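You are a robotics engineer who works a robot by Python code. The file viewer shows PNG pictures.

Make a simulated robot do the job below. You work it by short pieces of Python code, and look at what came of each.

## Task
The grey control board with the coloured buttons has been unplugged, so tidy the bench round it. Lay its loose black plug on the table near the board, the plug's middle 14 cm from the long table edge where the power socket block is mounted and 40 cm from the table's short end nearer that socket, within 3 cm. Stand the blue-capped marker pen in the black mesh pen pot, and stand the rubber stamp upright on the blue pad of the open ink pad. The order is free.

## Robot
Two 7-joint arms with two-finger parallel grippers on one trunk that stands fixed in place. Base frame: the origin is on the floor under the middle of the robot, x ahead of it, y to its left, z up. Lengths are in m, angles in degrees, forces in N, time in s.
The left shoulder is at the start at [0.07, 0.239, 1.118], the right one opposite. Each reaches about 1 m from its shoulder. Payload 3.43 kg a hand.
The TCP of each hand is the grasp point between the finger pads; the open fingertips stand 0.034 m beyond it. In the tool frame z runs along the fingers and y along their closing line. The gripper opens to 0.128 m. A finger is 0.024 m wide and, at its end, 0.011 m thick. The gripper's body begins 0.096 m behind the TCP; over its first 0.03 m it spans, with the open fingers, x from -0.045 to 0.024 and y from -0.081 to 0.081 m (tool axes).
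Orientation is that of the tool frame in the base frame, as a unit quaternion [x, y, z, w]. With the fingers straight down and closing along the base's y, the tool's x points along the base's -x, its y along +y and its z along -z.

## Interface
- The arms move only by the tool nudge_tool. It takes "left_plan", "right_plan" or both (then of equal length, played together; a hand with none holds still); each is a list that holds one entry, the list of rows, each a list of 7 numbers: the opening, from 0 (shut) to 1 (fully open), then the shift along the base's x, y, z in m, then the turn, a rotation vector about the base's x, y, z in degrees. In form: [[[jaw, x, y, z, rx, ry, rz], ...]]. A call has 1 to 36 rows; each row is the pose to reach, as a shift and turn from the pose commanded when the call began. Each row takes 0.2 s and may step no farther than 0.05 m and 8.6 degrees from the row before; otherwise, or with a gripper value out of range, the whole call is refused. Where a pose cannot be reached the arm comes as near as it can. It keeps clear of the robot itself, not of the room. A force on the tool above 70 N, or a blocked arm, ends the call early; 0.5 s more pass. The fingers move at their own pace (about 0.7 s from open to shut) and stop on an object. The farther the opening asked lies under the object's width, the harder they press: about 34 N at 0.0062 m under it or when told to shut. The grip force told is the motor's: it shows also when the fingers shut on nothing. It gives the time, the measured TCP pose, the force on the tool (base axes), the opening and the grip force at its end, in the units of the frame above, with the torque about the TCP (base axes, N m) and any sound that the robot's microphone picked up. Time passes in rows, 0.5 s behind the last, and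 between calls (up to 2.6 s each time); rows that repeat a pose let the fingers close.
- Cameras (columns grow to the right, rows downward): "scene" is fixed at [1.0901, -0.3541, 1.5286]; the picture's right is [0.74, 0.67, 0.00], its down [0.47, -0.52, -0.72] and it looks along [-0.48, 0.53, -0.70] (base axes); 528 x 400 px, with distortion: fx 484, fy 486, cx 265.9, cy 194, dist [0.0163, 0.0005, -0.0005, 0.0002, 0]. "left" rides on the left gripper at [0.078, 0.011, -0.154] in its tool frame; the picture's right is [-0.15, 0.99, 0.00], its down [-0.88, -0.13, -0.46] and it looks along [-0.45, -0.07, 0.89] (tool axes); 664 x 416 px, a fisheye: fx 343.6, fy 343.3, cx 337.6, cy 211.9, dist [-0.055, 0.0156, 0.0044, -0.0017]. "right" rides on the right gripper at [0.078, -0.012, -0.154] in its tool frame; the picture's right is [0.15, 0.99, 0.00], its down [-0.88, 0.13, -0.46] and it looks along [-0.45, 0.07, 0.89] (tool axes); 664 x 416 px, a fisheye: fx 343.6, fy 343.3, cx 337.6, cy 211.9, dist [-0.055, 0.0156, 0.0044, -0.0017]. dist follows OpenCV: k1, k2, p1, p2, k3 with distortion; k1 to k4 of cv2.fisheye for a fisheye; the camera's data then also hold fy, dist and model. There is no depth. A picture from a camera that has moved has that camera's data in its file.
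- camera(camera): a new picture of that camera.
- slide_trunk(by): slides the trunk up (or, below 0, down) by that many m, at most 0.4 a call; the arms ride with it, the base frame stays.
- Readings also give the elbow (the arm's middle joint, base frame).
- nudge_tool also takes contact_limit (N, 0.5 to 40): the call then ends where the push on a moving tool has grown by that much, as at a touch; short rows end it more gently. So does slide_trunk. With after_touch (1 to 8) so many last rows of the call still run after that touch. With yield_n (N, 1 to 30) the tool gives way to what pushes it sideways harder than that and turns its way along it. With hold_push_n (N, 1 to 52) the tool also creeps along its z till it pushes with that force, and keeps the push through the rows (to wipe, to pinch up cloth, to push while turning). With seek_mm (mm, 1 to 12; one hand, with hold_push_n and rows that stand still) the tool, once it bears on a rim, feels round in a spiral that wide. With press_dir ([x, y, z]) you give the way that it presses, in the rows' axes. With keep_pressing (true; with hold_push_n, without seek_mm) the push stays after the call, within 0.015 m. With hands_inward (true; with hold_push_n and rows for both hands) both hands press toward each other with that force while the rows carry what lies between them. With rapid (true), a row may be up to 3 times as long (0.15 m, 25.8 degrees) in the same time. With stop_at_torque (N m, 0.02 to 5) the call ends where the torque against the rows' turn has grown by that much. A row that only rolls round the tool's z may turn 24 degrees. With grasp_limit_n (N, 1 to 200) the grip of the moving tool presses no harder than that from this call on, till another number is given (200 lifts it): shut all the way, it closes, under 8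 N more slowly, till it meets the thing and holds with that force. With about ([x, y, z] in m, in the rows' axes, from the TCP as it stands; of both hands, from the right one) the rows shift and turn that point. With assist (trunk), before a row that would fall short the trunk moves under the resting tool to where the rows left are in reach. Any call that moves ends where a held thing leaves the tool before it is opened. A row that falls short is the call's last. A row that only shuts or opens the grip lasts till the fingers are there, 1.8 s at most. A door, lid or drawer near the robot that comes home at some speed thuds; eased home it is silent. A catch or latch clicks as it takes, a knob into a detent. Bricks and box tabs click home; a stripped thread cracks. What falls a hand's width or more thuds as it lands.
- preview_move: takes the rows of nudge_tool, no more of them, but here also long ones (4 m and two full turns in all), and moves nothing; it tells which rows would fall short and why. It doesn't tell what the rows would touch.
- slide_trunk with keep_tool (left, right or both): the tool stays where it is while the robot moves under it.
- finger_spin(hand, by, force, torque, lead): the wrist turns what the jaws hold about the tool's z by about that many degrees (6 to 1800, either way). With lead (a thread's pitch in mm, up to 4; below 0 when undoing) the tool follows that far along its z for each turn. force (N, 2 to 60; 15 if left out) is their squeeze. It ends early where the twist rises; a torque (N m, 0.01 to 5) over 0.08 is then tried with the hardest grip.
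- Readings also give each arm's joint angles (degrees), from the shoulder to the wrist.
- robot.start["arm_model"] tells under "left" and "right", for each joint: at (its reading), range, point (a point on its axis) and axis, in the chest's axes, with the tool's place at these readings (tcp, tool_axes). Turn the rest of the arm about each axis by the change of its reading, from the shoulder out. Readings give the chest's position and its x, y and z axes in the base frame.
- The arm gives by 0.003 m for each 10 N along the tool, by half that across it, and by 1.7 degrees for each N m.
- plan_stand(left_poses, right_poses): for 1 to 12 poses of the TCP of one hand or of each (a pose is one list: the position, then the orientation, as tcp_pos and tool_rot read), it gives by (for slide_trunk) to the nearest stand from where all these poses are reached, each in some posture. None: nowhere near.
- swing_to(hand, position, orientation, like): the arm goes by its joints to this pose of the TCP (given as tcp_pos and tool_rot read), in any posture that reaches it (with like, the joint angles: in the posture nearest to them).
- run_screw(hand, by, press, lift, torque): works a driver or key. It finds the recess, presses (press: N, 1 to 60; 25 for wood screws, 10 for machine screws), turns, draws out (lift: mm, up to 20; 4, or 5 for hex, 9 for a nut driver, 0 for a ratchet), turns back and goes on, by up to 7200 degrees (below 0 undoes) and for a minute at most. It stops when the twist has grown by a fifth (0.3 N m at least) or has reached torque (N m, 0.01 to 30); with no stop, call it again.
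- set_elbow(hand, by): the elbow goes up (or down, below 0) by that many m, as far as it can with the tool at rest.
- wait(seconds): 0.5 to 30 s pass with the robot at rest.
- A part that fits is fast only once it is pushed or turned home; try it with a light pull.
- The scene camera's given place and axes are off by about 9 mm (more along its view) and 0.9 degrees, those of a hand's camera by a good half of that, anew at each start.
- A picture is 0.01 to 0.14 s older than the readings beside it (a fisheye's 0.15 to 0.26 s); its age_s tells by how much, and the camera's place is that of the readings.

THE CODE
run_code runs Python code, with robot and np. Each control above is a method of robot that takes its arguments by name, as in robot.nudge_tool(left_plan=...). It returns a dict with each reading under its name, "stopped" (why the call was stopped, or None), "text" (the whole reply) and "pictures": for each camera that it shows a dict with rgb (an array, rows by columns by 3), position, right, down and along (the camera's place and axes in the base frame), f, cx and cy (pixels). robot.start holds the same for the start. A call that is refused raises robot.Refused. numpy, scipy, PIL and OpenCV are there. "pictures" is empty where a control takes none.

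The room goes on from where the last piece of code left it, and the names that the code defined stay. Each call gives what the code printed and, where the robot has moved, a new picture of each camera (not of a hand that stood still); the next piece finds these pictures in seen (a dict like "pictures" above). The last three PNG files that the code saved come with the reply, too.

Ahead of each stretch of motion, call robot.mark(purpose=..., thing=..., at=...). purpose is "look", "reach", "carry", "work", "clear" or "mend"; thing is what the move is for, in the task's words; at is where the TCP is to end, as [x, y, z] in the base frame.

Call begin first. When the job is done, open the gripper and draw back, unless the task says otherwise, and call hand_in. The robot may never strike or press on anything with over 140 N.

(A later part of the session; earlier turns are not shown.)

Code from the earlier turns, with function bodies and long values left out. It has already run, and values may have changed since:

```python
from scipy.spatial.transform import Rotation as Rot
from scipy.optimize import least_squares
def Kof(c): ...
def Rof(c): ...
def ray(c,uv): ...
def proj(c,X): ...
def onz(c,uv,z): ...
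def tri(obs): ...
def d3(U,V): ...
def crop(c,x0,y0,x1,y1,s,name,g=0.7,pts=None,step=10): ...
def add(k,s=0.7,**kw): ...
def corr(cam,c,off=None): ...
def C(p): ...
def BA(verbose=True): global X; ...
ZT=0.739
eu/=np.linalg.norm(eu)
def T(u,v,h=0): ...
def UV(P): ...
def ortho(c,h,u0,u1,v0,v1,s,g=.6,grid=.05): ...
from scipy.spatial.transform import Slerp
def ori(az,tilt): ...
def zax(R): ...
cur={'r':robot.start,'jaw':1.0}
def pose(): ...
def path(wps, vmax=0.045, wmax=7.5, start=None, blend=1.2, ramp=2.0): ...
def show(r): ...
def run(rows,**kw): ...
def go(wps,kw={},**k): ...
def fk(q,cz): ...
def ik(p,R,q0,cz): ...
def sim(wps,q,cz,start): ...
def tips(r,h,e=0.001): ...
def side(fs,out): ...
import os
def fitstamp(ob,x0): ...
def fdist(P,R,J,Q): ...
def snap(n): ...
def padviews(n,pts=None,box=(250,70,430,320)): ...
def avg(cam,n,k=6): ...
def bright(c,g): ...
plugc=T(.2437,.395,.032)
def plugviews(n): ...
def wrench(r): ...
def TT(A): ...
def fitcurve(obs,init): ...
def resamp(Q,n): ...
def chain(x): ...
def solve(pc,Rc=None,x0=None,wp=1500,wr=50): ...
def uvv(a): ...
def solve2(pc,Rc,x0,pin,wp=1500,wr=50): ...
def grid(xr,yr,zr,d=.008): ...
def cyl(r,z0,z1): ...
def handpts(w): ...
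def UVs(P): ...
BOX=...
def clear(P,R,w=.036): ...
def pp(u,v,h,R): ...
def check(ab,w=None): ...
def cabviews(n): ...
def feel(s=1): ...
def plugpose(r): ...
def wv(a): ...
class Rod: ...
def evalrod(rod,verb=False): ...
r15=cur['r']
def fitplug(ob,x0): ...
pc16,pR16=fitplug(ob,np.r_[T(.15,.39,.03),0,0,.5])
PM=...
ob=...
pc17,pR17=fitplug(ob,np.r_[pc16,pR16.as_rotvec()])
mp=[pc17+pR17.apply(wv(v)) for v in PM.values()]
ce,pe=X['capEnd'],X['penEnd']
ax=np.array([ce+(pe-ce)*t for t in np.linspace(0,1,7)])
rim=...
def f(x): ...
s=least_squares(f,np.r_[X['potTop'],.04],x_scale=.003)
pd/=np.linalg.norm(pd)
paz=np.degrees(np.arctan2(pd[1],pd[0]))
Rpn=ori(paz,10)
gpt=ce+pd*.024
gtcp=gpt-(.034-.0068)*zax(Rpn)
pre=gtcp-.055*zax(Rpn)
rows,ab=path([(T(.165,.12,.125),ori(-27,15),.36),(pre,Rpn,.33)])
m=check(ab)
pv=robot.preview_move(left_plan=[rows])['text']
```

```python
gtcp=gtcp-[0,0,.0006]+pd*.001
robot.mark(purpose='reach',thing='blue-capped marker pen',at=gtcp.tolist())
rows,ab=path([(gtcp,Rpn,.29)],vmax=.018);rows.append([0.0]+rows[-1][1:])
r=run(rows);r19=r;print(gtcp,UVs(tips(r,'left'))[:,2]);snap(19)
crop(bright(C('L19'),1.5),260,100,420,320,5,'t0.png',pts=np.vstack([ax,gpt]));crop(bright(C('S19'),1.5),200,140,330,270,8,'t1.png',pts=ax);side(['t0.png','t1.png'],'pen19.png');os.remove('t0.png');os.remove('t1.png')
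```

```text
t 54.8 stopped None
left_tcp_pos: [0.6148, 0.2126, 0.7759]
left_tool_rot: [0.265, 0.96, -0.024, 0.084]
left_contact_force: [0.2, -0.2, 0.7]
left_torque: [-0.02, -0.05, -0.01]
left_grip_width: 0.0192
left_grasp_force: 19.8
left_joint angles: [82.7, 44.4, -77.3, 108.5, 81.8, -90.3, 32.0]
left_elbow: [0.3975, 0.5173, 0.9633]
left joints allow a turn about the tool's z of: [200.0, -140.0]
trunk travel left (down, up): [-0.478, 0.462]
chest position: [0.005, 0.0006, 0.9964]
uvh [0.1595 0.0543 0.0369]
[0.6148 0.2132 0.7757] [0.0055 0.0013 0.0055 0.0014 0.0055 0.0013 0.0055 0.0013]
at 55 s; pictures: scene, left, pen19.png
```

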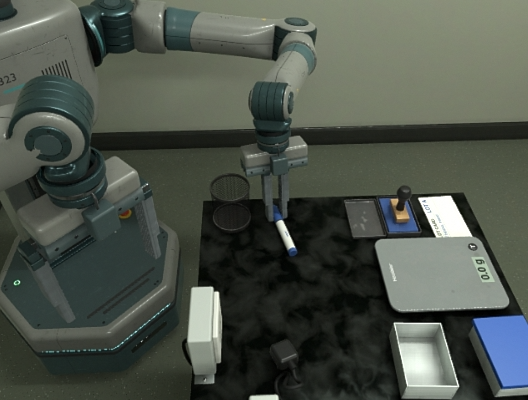

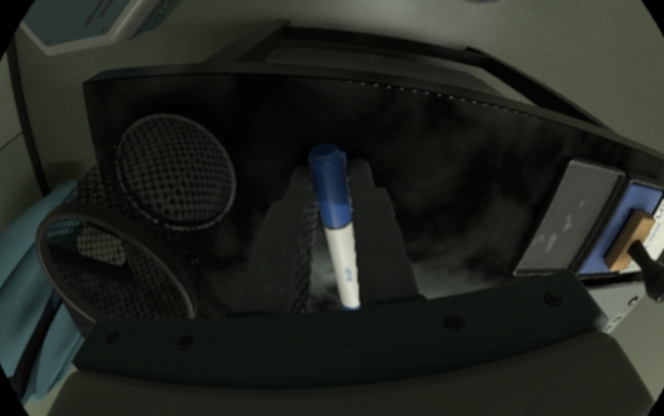

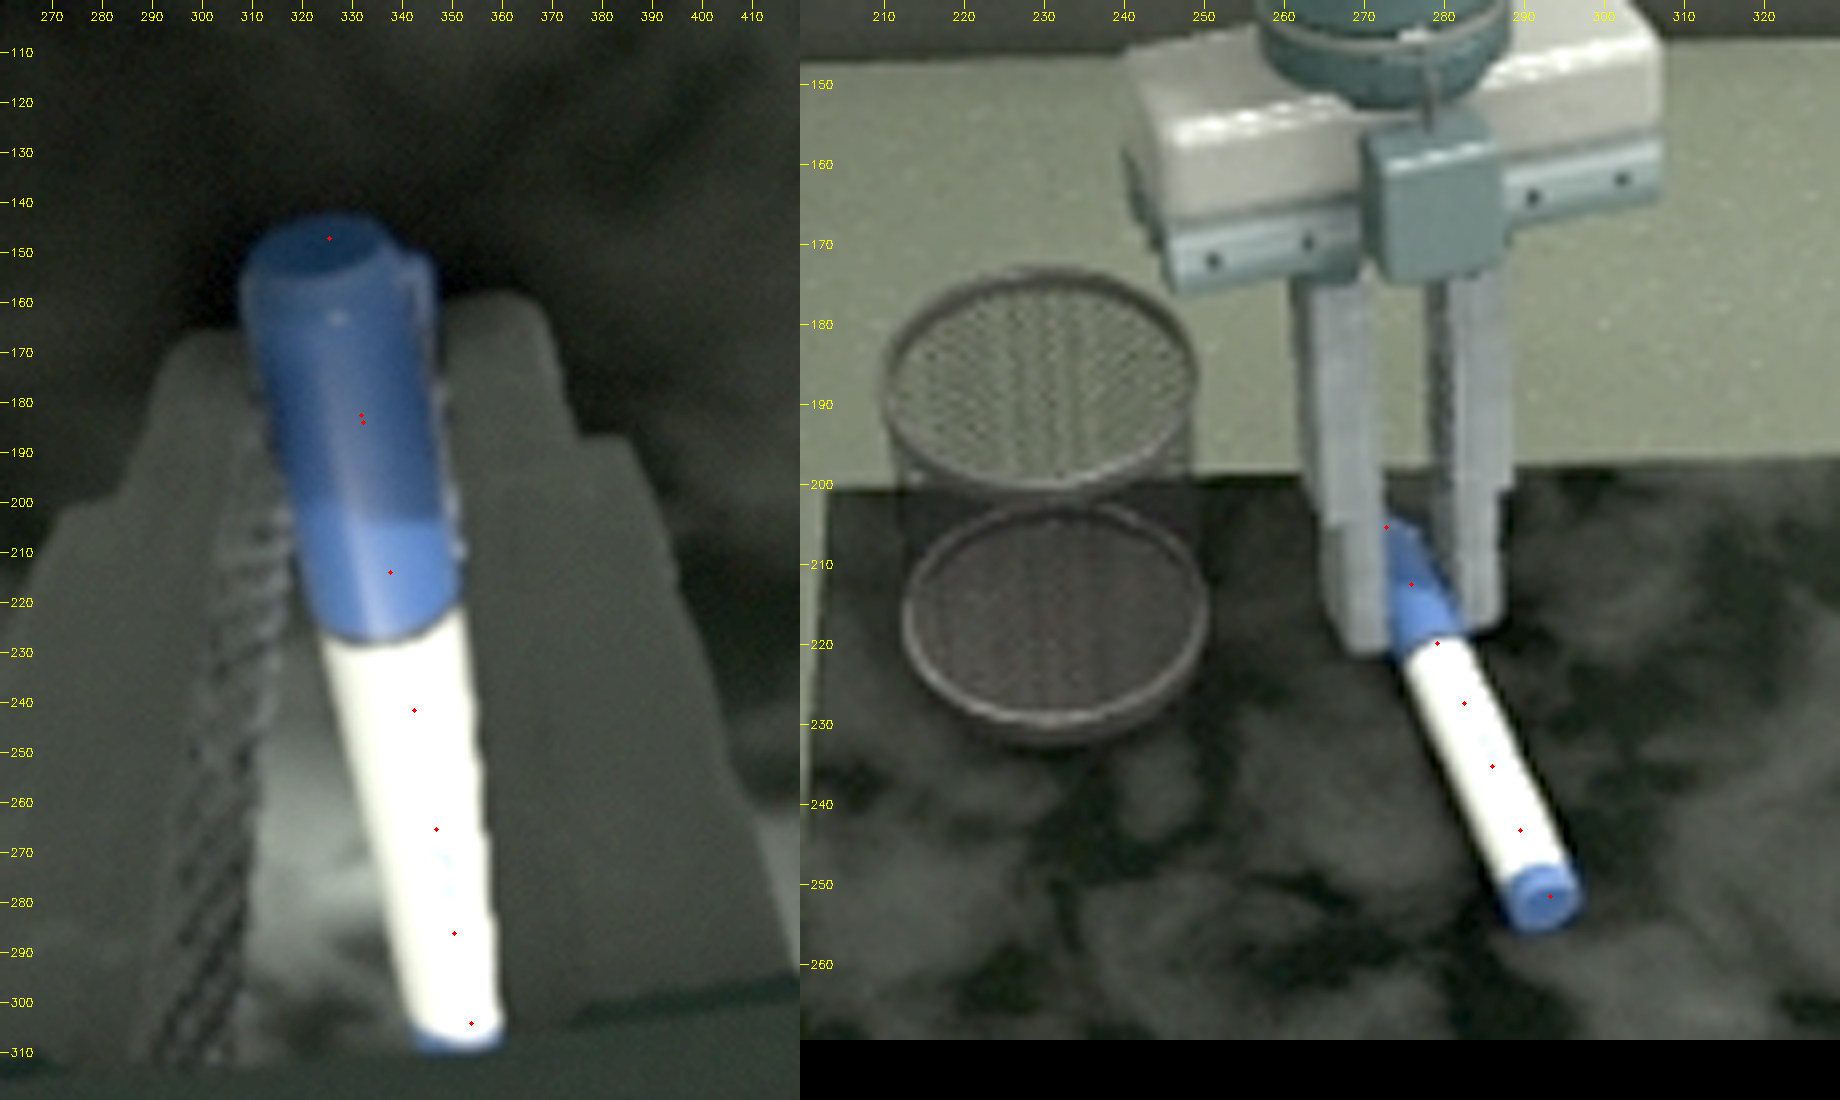

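```python
p,R=pose()
penT=R.inv().apply(np.array([[*ce[:2],ZT+.0098],[*(pe+pd*.002)[:2],ZT+.009]])-p);penT[:,1]=-.0005;print(penT)
potc=np.array([.5505,.1413,ZT])
def penpts(P,R): return P+R.apply(np.linspace(penT[0],penT[1],15))
def penclear(ab):
    m=9
    for P,R,J in ab:
        Q=penpts(P,R);rr=np.maximum(np.linalg.norm(Q[:,:2]-potc[:2],axis=1)-.042,0);hh=np.maximum(Q[:,2]-ZT-.1,0);m=min(m,np.hypot(rr,hh).min()-.01)
    return m,min(penpts(P,R)[:,2].min() for P,R,J in ab)-ZT
q0=np.array(cur['r']['left_joint angles']);PL={}
for azf in(50,60,70,80,90):
    Rf=ori(azf,-64);fw=np.array([np.cos(np.radians(azf)),np.sin(np.radians(azf)),0])
    Pab=potc+fw*.006+[0,0,.122]-Rf.apply(penT[1]);Pin=potc+fw*.018+[0,0,.006]-Rf.apply(penT[1])
    sl=Slerp([0,1],Rot.concatenate([R,Rf]))
    wps=[(p+[0,0,.05]+.005*eu,R,0),(T(.17,.055,.19),sl(.3),0),(Pab+wv([.025,0,.012]),sl(.85),0),(Pab,Rf,0)]
    rows,ab=path(wps,vmax=.035,wmax=7.5);PL[azf]=(rows,ab,Rf,Pab,Pin,fw)
    q=q0
    for P,Q,J in ab: q,e=ik(P,Q,q,.998)
    q2,e2=ik(Pin,Rf,q,.998)
    print(azf,len(rows),np.round(q),round(e,1),np.round(q2),round(e2,1),penclear(ab),robot.preview_move(left_plan=[rows])['text']);check(ab,.02);print(clear(Pin,Rf,.035))
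```

```text
[[ 0.025  -0.0005  0.0231]
 [-0.1097 -0.0005  0.0477]]
50 18 [ 89.  40. -75.  81. 152. -96. 103.] 0.0 [ 80.  41. -77.  80. 146. -94.  93.] 0.0 (np.float64(0.012000000000000214), np.float64(0.017409183282880103)) every row is in reach
{'socket': 0.24, 'plate': 0.247, 'boardback': 0.405, 'board': 0.418, 'pot': 0.025, 'table': 0.01, 'stamp': 0.187, 'bin': 0.327, 'right': 0.243}
{'socket': 0.219, 'plate': 0.227, 'boardback': 0.383, 'board': 0.388, 'pot': 0.0, 'table': 0.1, 'stamp': 0.126, 'bin': 0.292}
60 19 [ 88.  45. -73.  88. 149. -86. 109.] 0.0 [ 78.  46. -75.  88. 145. -84.  99.] 0.0 (np.float64(0.012000000000000325), np.float64(0.01737210539896894)) every row is in reach
{'socket': 0.24, 'plate': 0.247, 'boardback': 0.412, 'board': 0.418, 'pot': 0.025, 'table': 0.01, 'stamp': 0.187, 'bin': 0.327, 'right': 0.239}
{'socket': 0.216, 'plate': 0.225, 'boardback': 0.402, 'board': 0.408, 'pot': 0.0, 'table': 0.1, 'stamp': 0.136, 'bin': 0.313}
70 20 [ 86.  50. -71.  95. 146. -76. 116.] 0.0 [ 76.  51. -74.  95. 142. -73. 106.] 0.0 (np.float64(0.012000000000000325), np.float64(0.017359352806699757)) every row is in reach
{'socket': 0.24, 'plate': 0.247, 'boardback': 0.412, 'board': 0.418, 'pot': 0.025, 'table': 0.01, 'stamp': 0.187, 'bin': 0.327, 'right': 0.237}
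{'socket': 0.215, 'plate': 0.223, 'boardback': 0.404, 'board': 0.408, 'pot': 0.0, 'table': 0.1, 'stamp': 0.159, 'bin': 0.331}
80 21 [ 86.  54. -70. 102. 142. -66. 124.] 0.0 [ 75.  56. -73. 103. 139. -62. 113.] 0.0 (np.float64(0.012000000000000325), np.float64(0.017363412982173698)) every row is in reach
{'socket': 0.24, 'plate': 0.247, 'boardback': 0.412, 'board': 0.418, 'pot': 0.025, 'table': 0.01, 'stamp': 0.187, 'bin': 0.327, 'right': 0.236}
{'socket': 0.214, 'plate': 0.222, 'boardback': 0.403, 'board': 0.406, 'pot': 0.0, 'table': 0.1, 'stamp': 0.188, 'bin': 0.35}
90 22 [ 85.  58. -70. 109. 135. -56. 134.] 0.0 [ 73.  60. -73. 110. 133. -51. 122.] 0.0 (np.float64(0.012000000000000325), np.float64(0.01737886033101299)) every row is in reach
{'socket': 0.24, 'plate': 0.247, 'boardback': 0.412, 'board': 0.418, 'pot': 0.025, 'table': 0.01, 'stamp': 0.187, 'bin': 0.327, 'right': 0.236}
{'socket': 0.215, 'plate': 0.222, 'boardback': 0.403, 'board': 0.406, 'pot': 0.0, 'table': 0.1, 'stamp': 0.208, 'bin': 0.371}
at 55 s; pictures: scene
```

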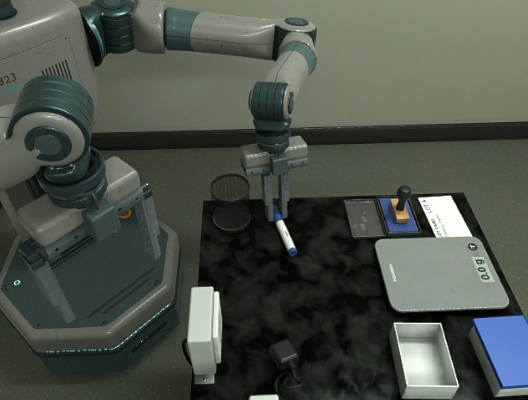

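```python
rows,ab,Rf,Pab,Pin,fw=PL[60]
robot.mark(purpose='carry',thing='blue-capped marker pen',at=Pin.tolist())
r=run(rows);r20=r;snap(20)
def potviews(n,pts=None):
    crop(bright(C('S%d'%n),1.5),190,110,300,245,7,'t0.png',pts=pts);crop(bright(C('R%d'%n),2),544,40,664,175,7,'t1.png',pts=pts);side(['t0.png','t1.png'],'pot%d.png'%n);os.remove('t0.png');os.remove('t1.png')
    crop(bright(C('L%d'%n),1.8),230,110,450,330,4,'potL%d.png'%n,pts=pts)
p,R=pose();potviews(20,penpts(p,R));print(UVs(penpts(p,R))[[0,-1]])
```

```text
t 59.2 stopped None
left_tcp_pos: [0.5509, 0.1436, 0.9806]
left_tool_rot: [-0.425, 0.734, -0.262, -0.46]
left_contact_force: [0.3, -0.1, 0.3]
left_torque: [-0.01, 0.01, 0.0]
left_grip_width: 0.0192
left_grasp_force: 20.0
left_joint angles: [89.5, 45.5, -75.0, 88.5, 150.8, -85.6, 108.9]
left_elbow: [0.3929, 0.5222, 1.0052]
left joints allow a turn about the tool's z of: [310.0, -70.0]
trunk travel left (down, up): [-0.478, 0.462]
chest position: [0.0056, 0.0013, 0.9968]
uvh [0.0655 0.0579 0.2416]
[[0.035  0.0666 0.2539]
 [0.0706 0.0563 0.1221]]
at 59 s; pictures: scene, left, pot20.png, potL20.png
```

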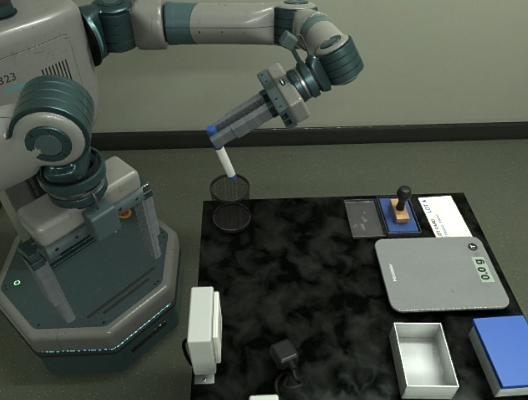

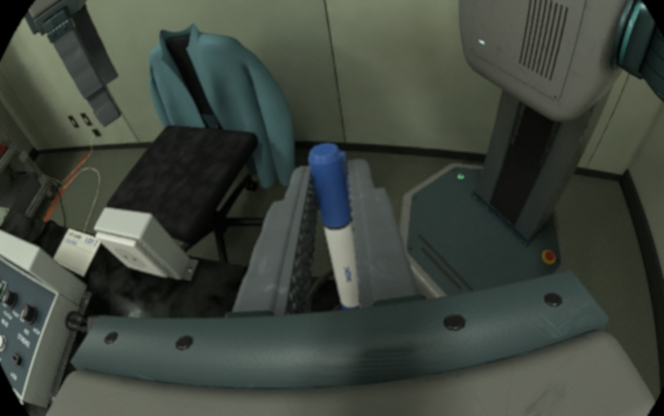

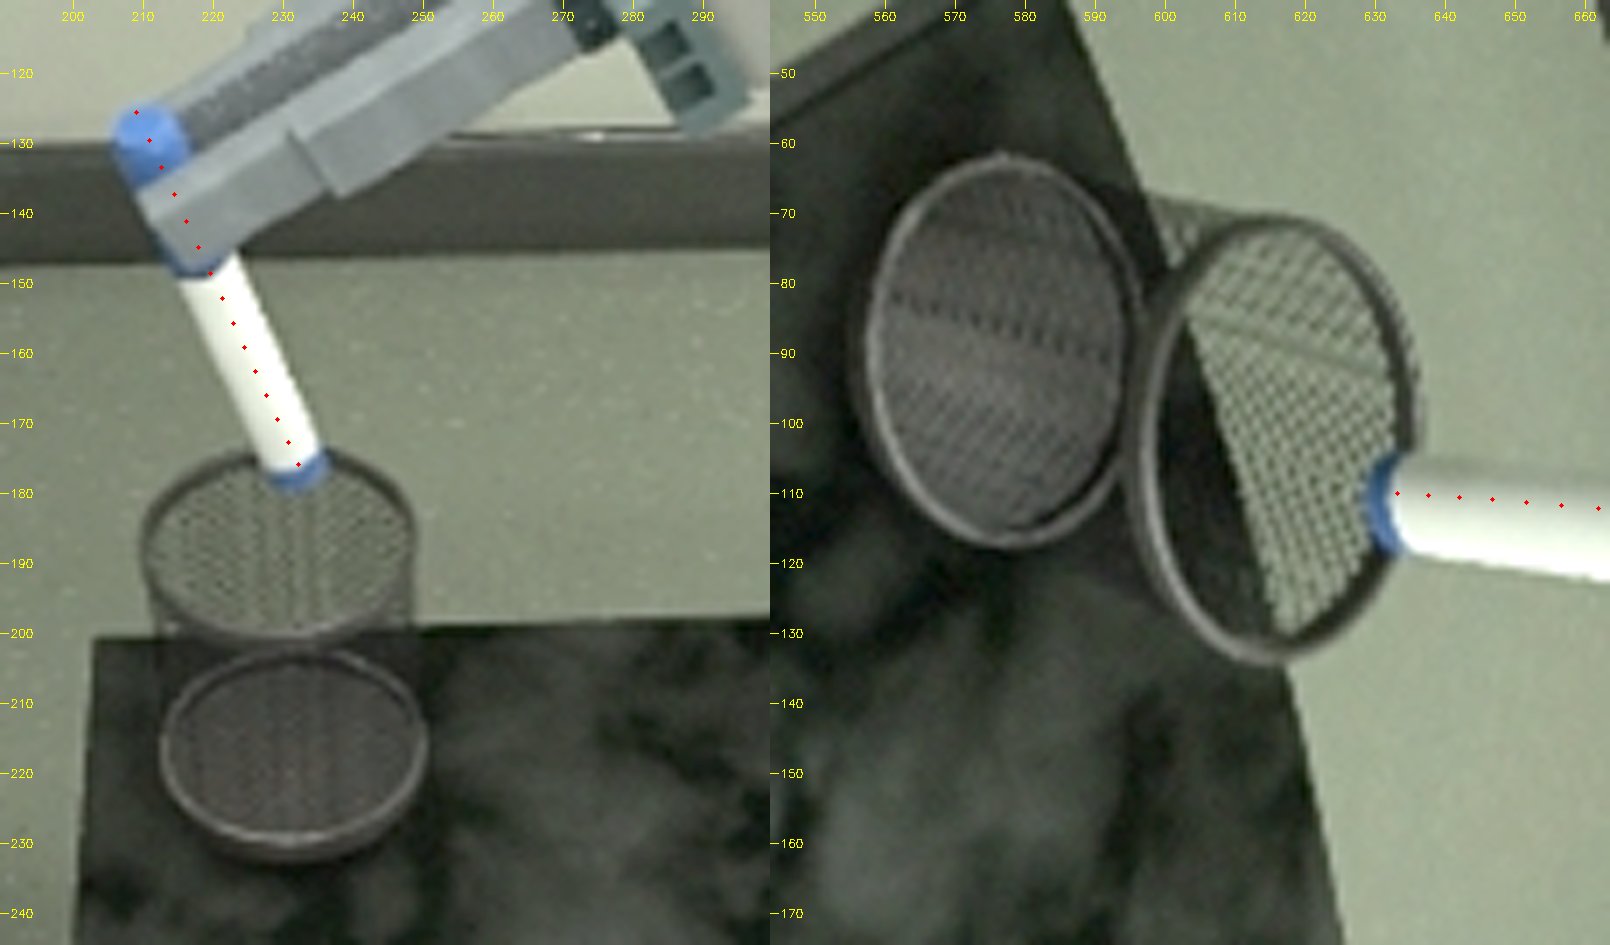

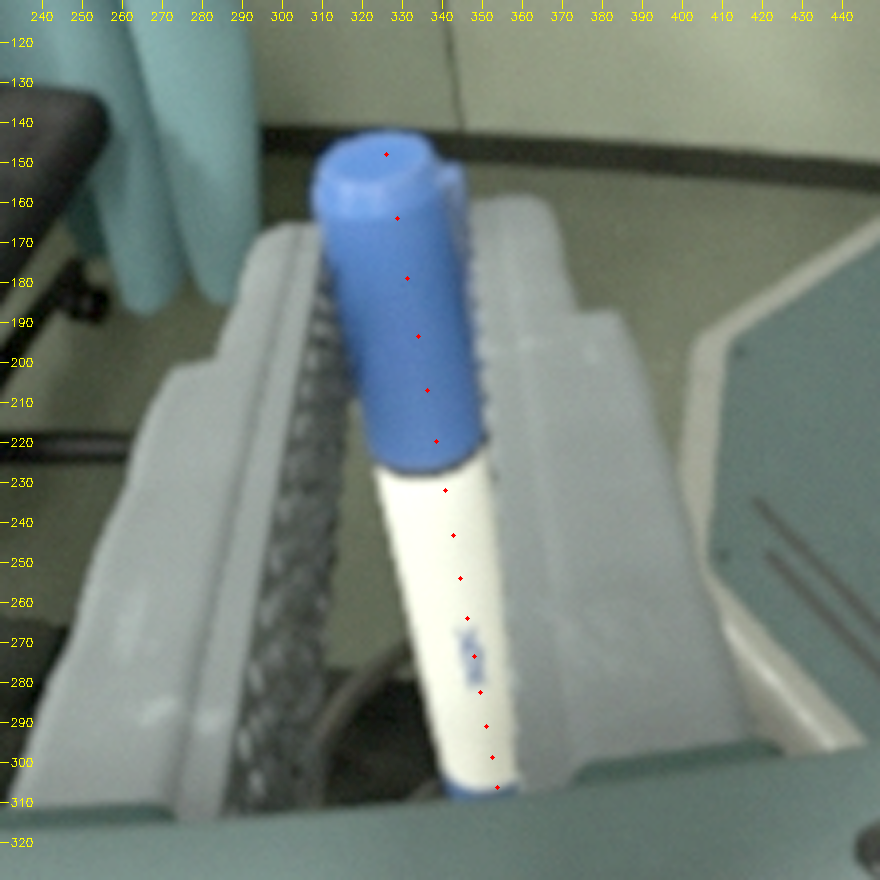

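```python
robot.mark(purpose='carry',thing='blue-capped marker pen',at=Pin.tolist())
rows,ab=path([(Pin+fw*.002+[0,0,.009],Rf,0)],vmax=.028);pv=robot.preview_move(left_plan=[rows])['text'];print(pv)
if 'every row' in pv:
    r=run(rows)
    if r['stopped'] is None and np.linalg.norm(r['left_contact_force'])<2:
        r=run([[0,0,0,-.002*(i+1),0,0,0] for i in range(7)],contact_limit=2.2)
    snap(21);p,R=pose();potviews(21,penpts(p,R));print(UVs(penpts(p,R))[[0,-1]],UVs(tips(r,'left')))
```

```text
every row is in reach
t 60.9 stopped None
left_tcp_pos: [0.5576, 0.1541, 0.8733]
left_tool_rot: [-0.42, 0.737, -0.264, -0.459]
left_contact_force: [-0.7, 0.0, 0.8]
left_torque: [0.01, 0.04, 0.01]
left_grip_width: 0.0192
left_grasp_force: 19.9
left_joint angles: [80.5, 46.7, -77.4, 88.2, 146.0, -83.2, 99.0]
left_elbow: [0.3862, 0.5311, 0.9526]
left joints allow a turn about the tool's z of: [290.0, -90.0]
trunk travel left (down, up): [-0.478, 0.462]
chest position: [0.0047, 0.0004, 0.9971]
uvh [0.0776 0.0552 0.1343]
t 62.7 stopped stopped in row 7 (left hand): the force on the tool changed by as much as was asked; the commanded pose now lies on the row's line, as far along as the tool got
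left_tcp_pos: [0.5581, 0.1541, 0.8655]
left_tool_rot: [-0.421, 0.737, -0.264, -0.458]
left_contact_force: [-0.5, 0.7, 1.2]
left_torque: [0.03, 0.03, -0.02]
left_grip_width: 0.0192
left_grasp_force: 20.6
left_joint angles: [79.7, 46.6, -77.4, 88.0, 145.6, -83.1, 98.4]
left_elbow: [0.3837, 0.5293, 0.9495]
left joints allow a turn about the tool's z of: [290.0, -90.0]
trunk travel left (down, up): [-0.478, 0.462]
chest position: [0.0046, 0.0004, 0.9971]
stopped in row 7 (left hand): the force on the tool changed by as much as was asked; the commanded pose now lies on the row's line, as far along as the tool got
uvh [0.078  0.0556 0.1265]
[[0.0474 0.064  0.1388]
 [0.0836 0.0551 0.007 ]] [[0.0563 0.0723 0.1008]
 [0.046  0.0749 0.1223]
 [0.0591 0.0829 0.1008]
 [0.0488 0.0855 0.1224]
 [0.0509 0.0518 0.1007]
 [0.0407 0.0544 0.1222]
 [0.0482 0.0411 0.1007]
 [0.0379 0.0437 0.1222]]
at 63 s; pictures: scene, left, pot21.png, potL21.png
```

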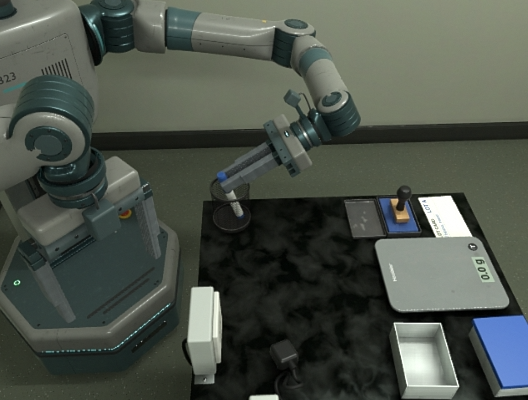

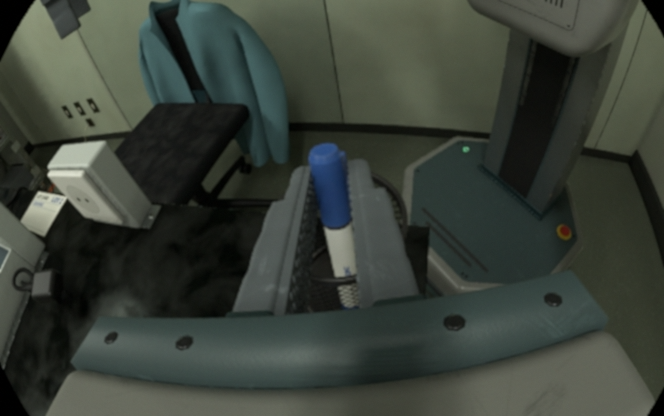

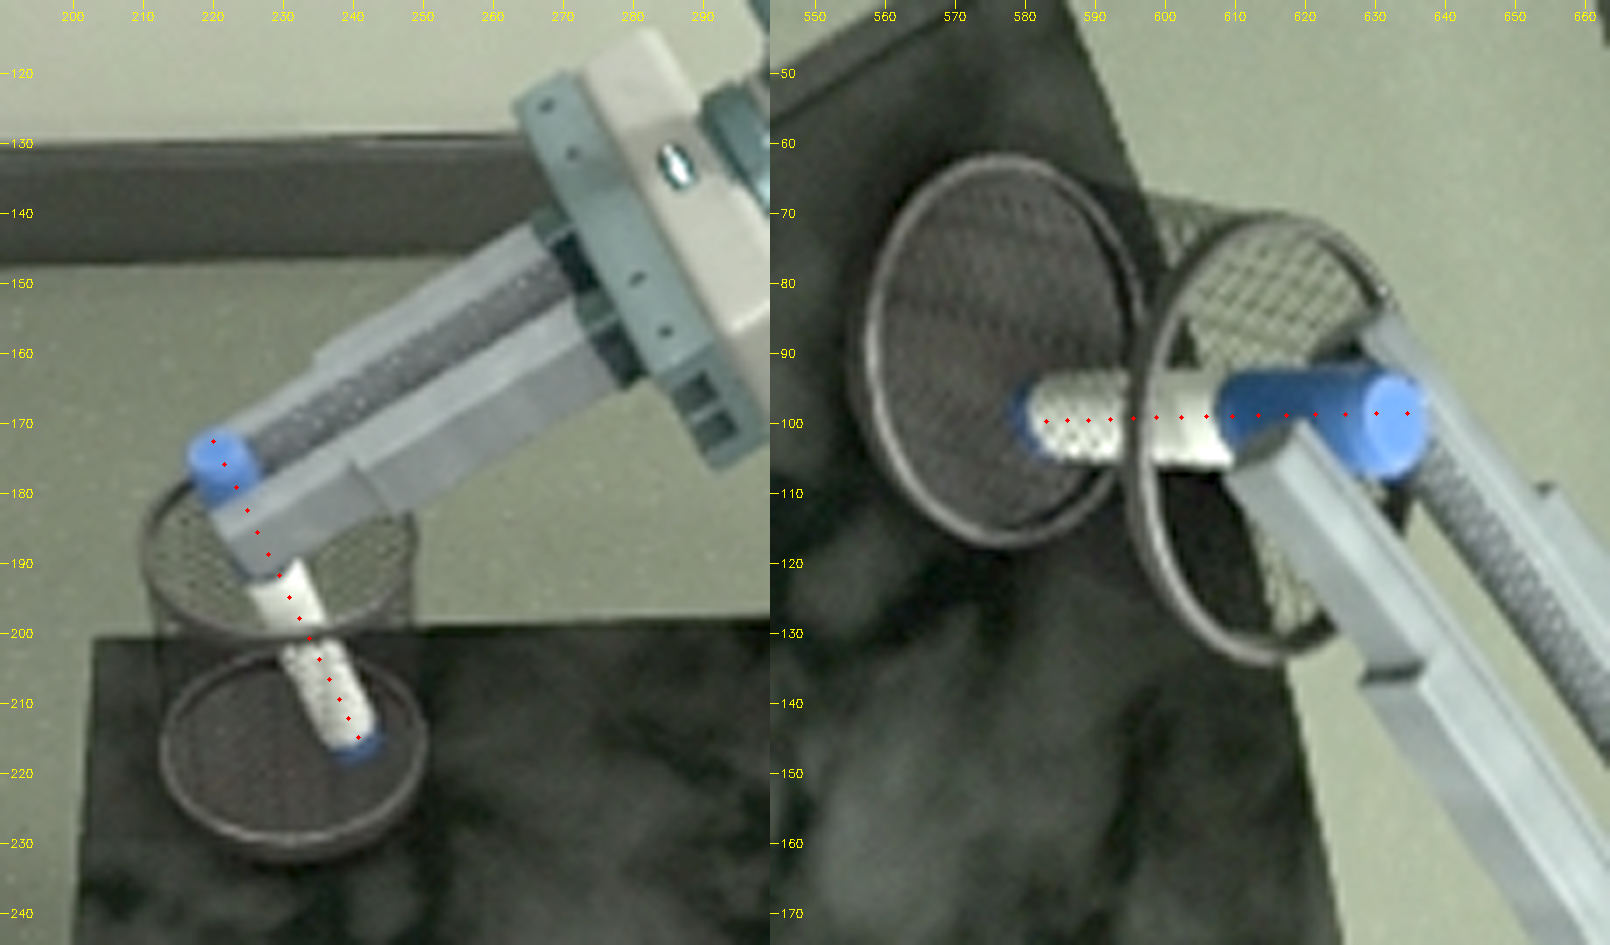

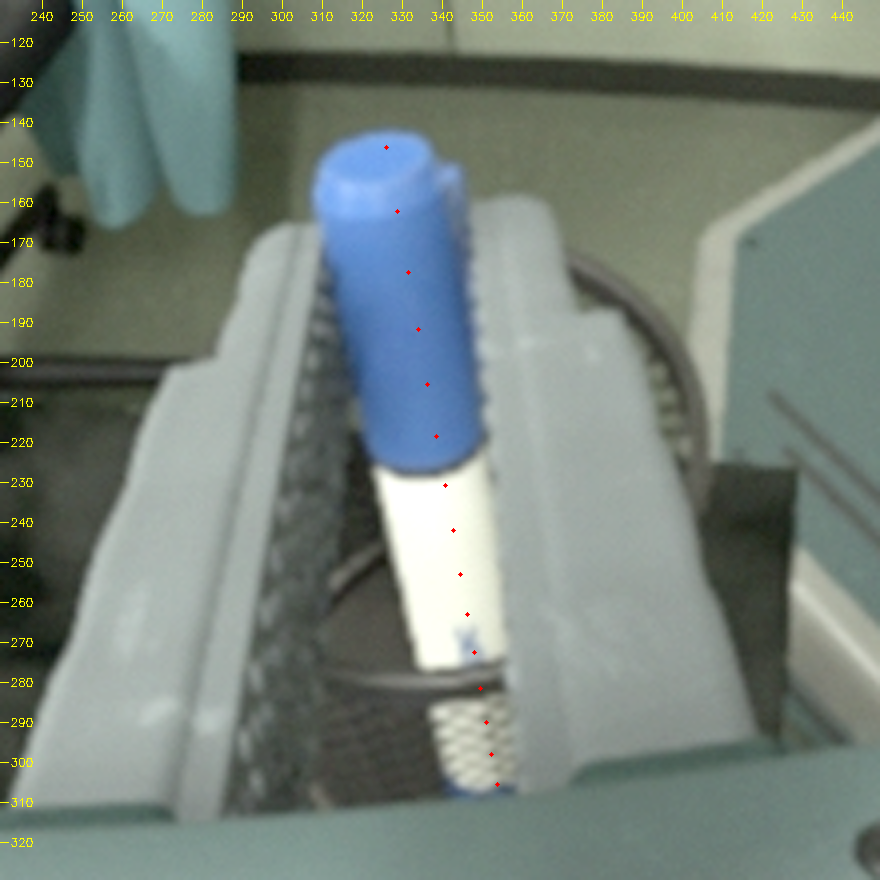

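```python
p,R=pose();P1=p-.03*zax(R)+[0,0,.015];P2=p-.09*zax(R)+[0,0,.07]
rows,ab=path([(P1,R,.3),(P2,R,.8)],start=(p,R,.24),vmax=.03);rows=[[.24,0,0,0,0,0,0]]+rows
check(ab);pv=robot.preview_move(left_plan=[rows])['text'];print(pv)
if 'every row' in pv:
    robot.mark(purpose='clear',thing='blue-capped marker pen',at=P2.tolist())
    r=run(rows);avg('scene','S22',4);avg('right','R22',4)
    mp=[pc17+pR17.apply(wv(PM[k])) for k in('FL','FR','BR','BL')]+[X[k] for k in('pad1','pad2','pad3','pad4','card1','card2','tare','potBot')]
    crop(bright(C('S22'),1.3),175,150,528,400,5,'endS.png',pts=mp,step=20);crop(bright(C('R22'),1.8),340,30,664,330,4,'endR.png',pts=mp,step=20)
```

```text
{'socket': 0.22, 'plate': 0.228, 'boardback': 0.404, 'board': 0.41, 'pot': 0.006, 'table': 0.106, 'stamp': 0.138, 'bin': 0.313, 'right': 0.267}
every row is in reach
t 64.8 stopped None
left_tcp_pos: [0.5978, 0.2239, 0.9738]
left_tool_rot: [-0.422, 0.735, -0.264, -0.461]
left_contact_force: [-0.7, -0.5, -0.1]
left_torque: [-0.01, 0.03, 0.03]
left_grip_width: 0.1025
left_grasp_force: 0.1
left_joint angles: [89.1, 45.6, -74.5, 72.7, 150.3, -99.3, 100.8]
left_elbow: [0.3914, 0.521, 1.0006]
left joints allow a turn about the tool's z of: [290.0, -80.0]
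trunk travel left (down, up): [-0.478, 0.462]
chest position: [0.0036, 0.0001, 0.9992]
uvh [0.1554 0.0343 0.2348]
at 65 s; pictures: scene, left, endS.png, endR.png
```

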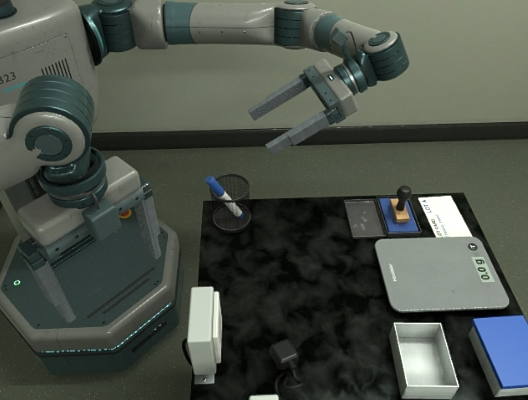

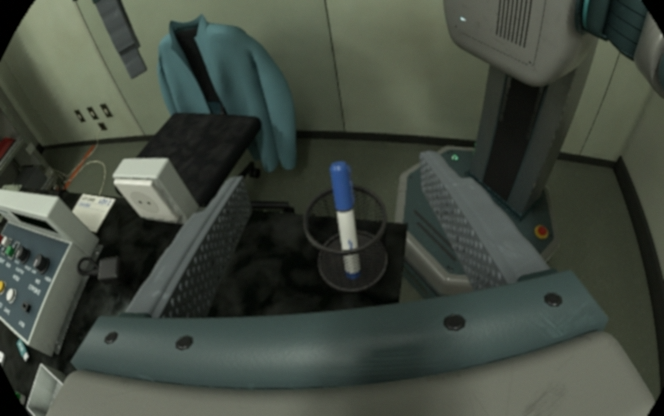

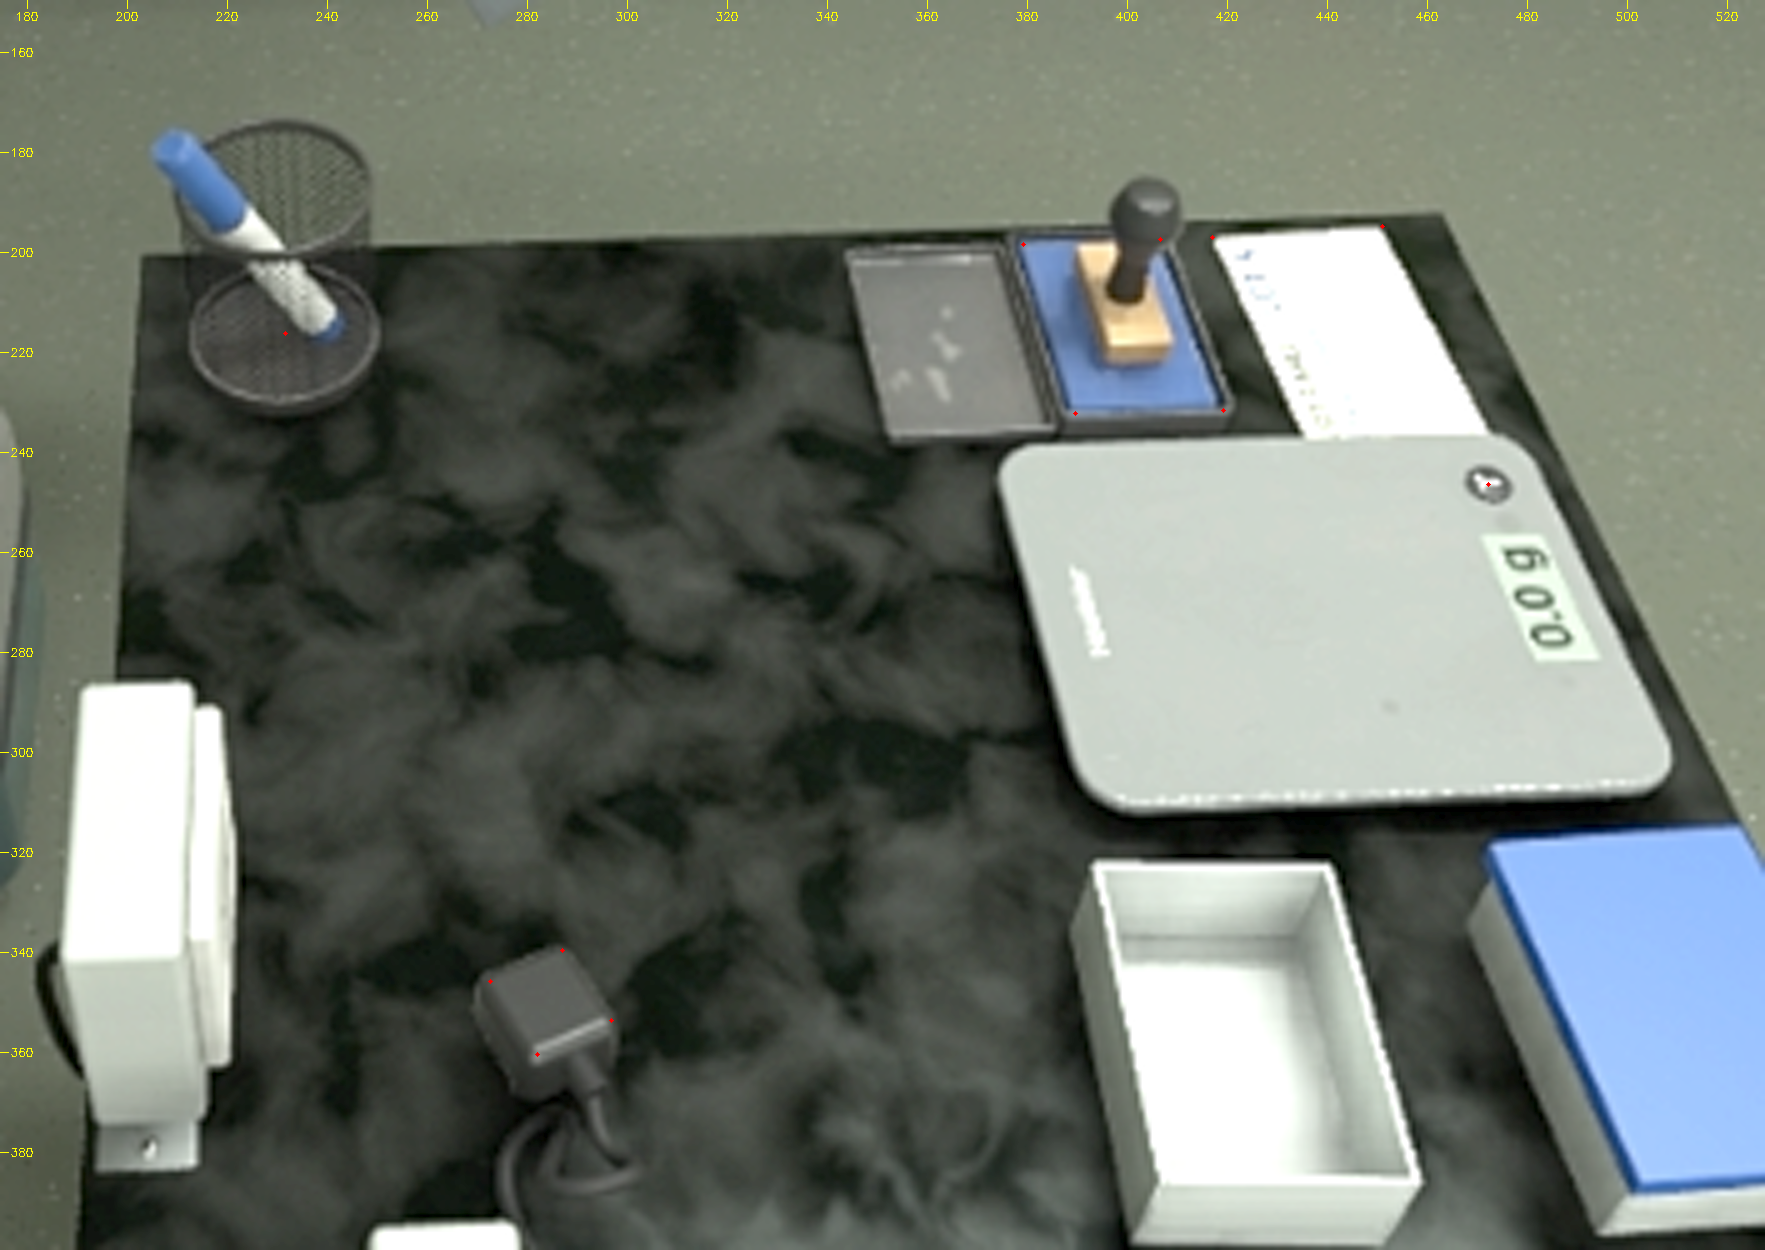

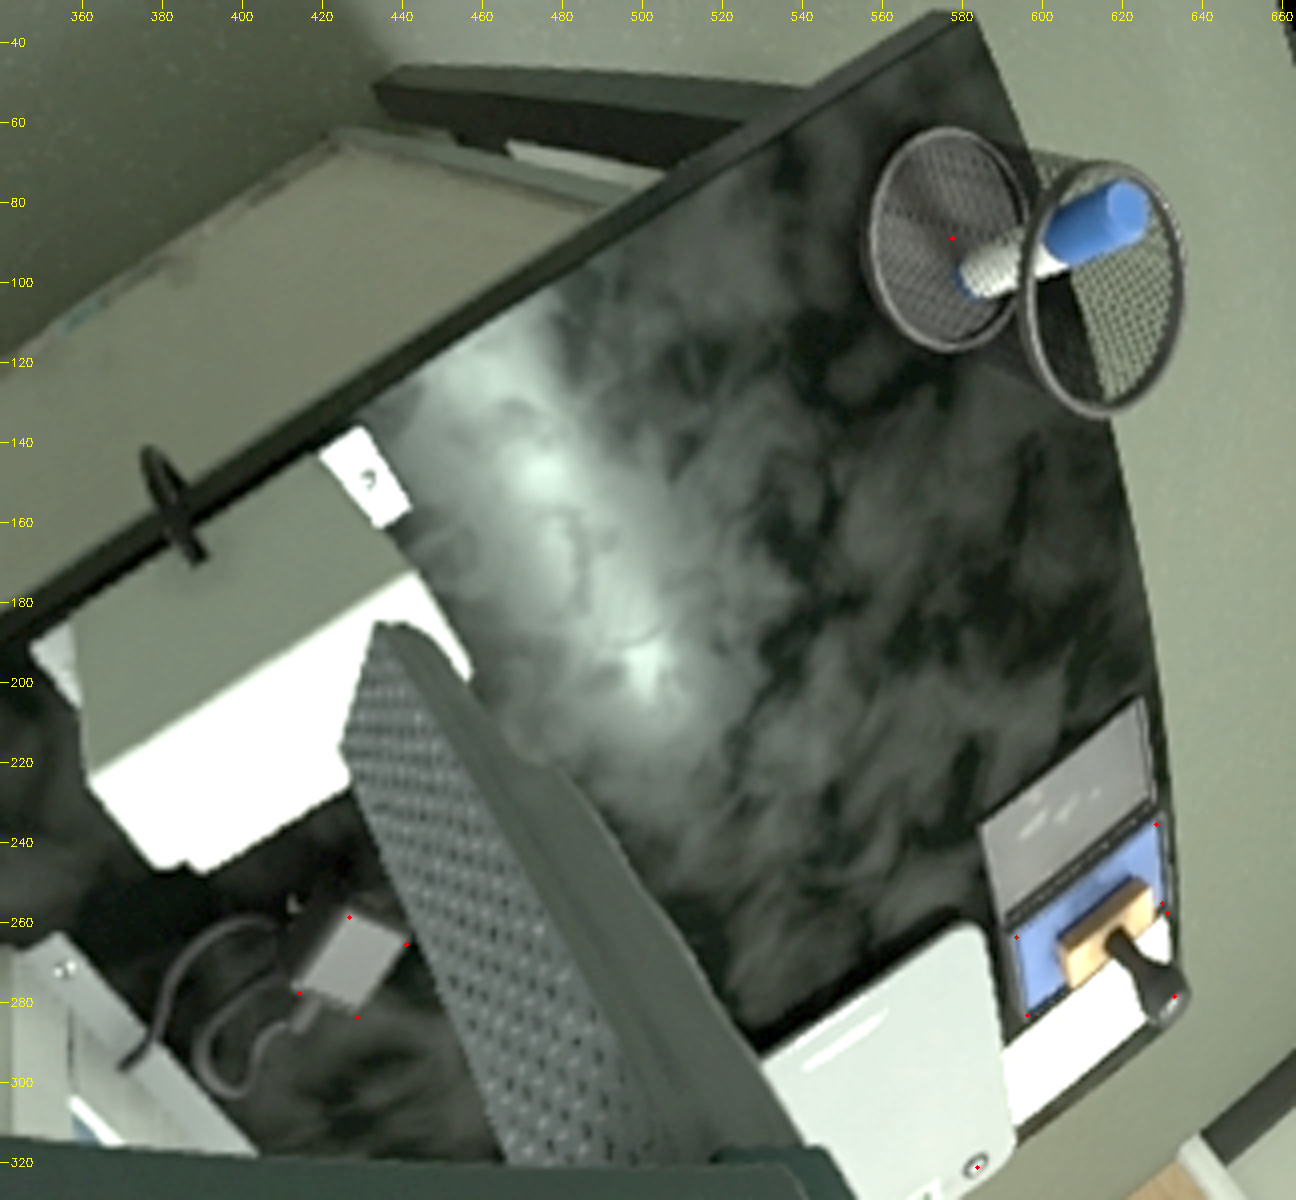

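Request:
hand_in()

```text
Handed in.
```

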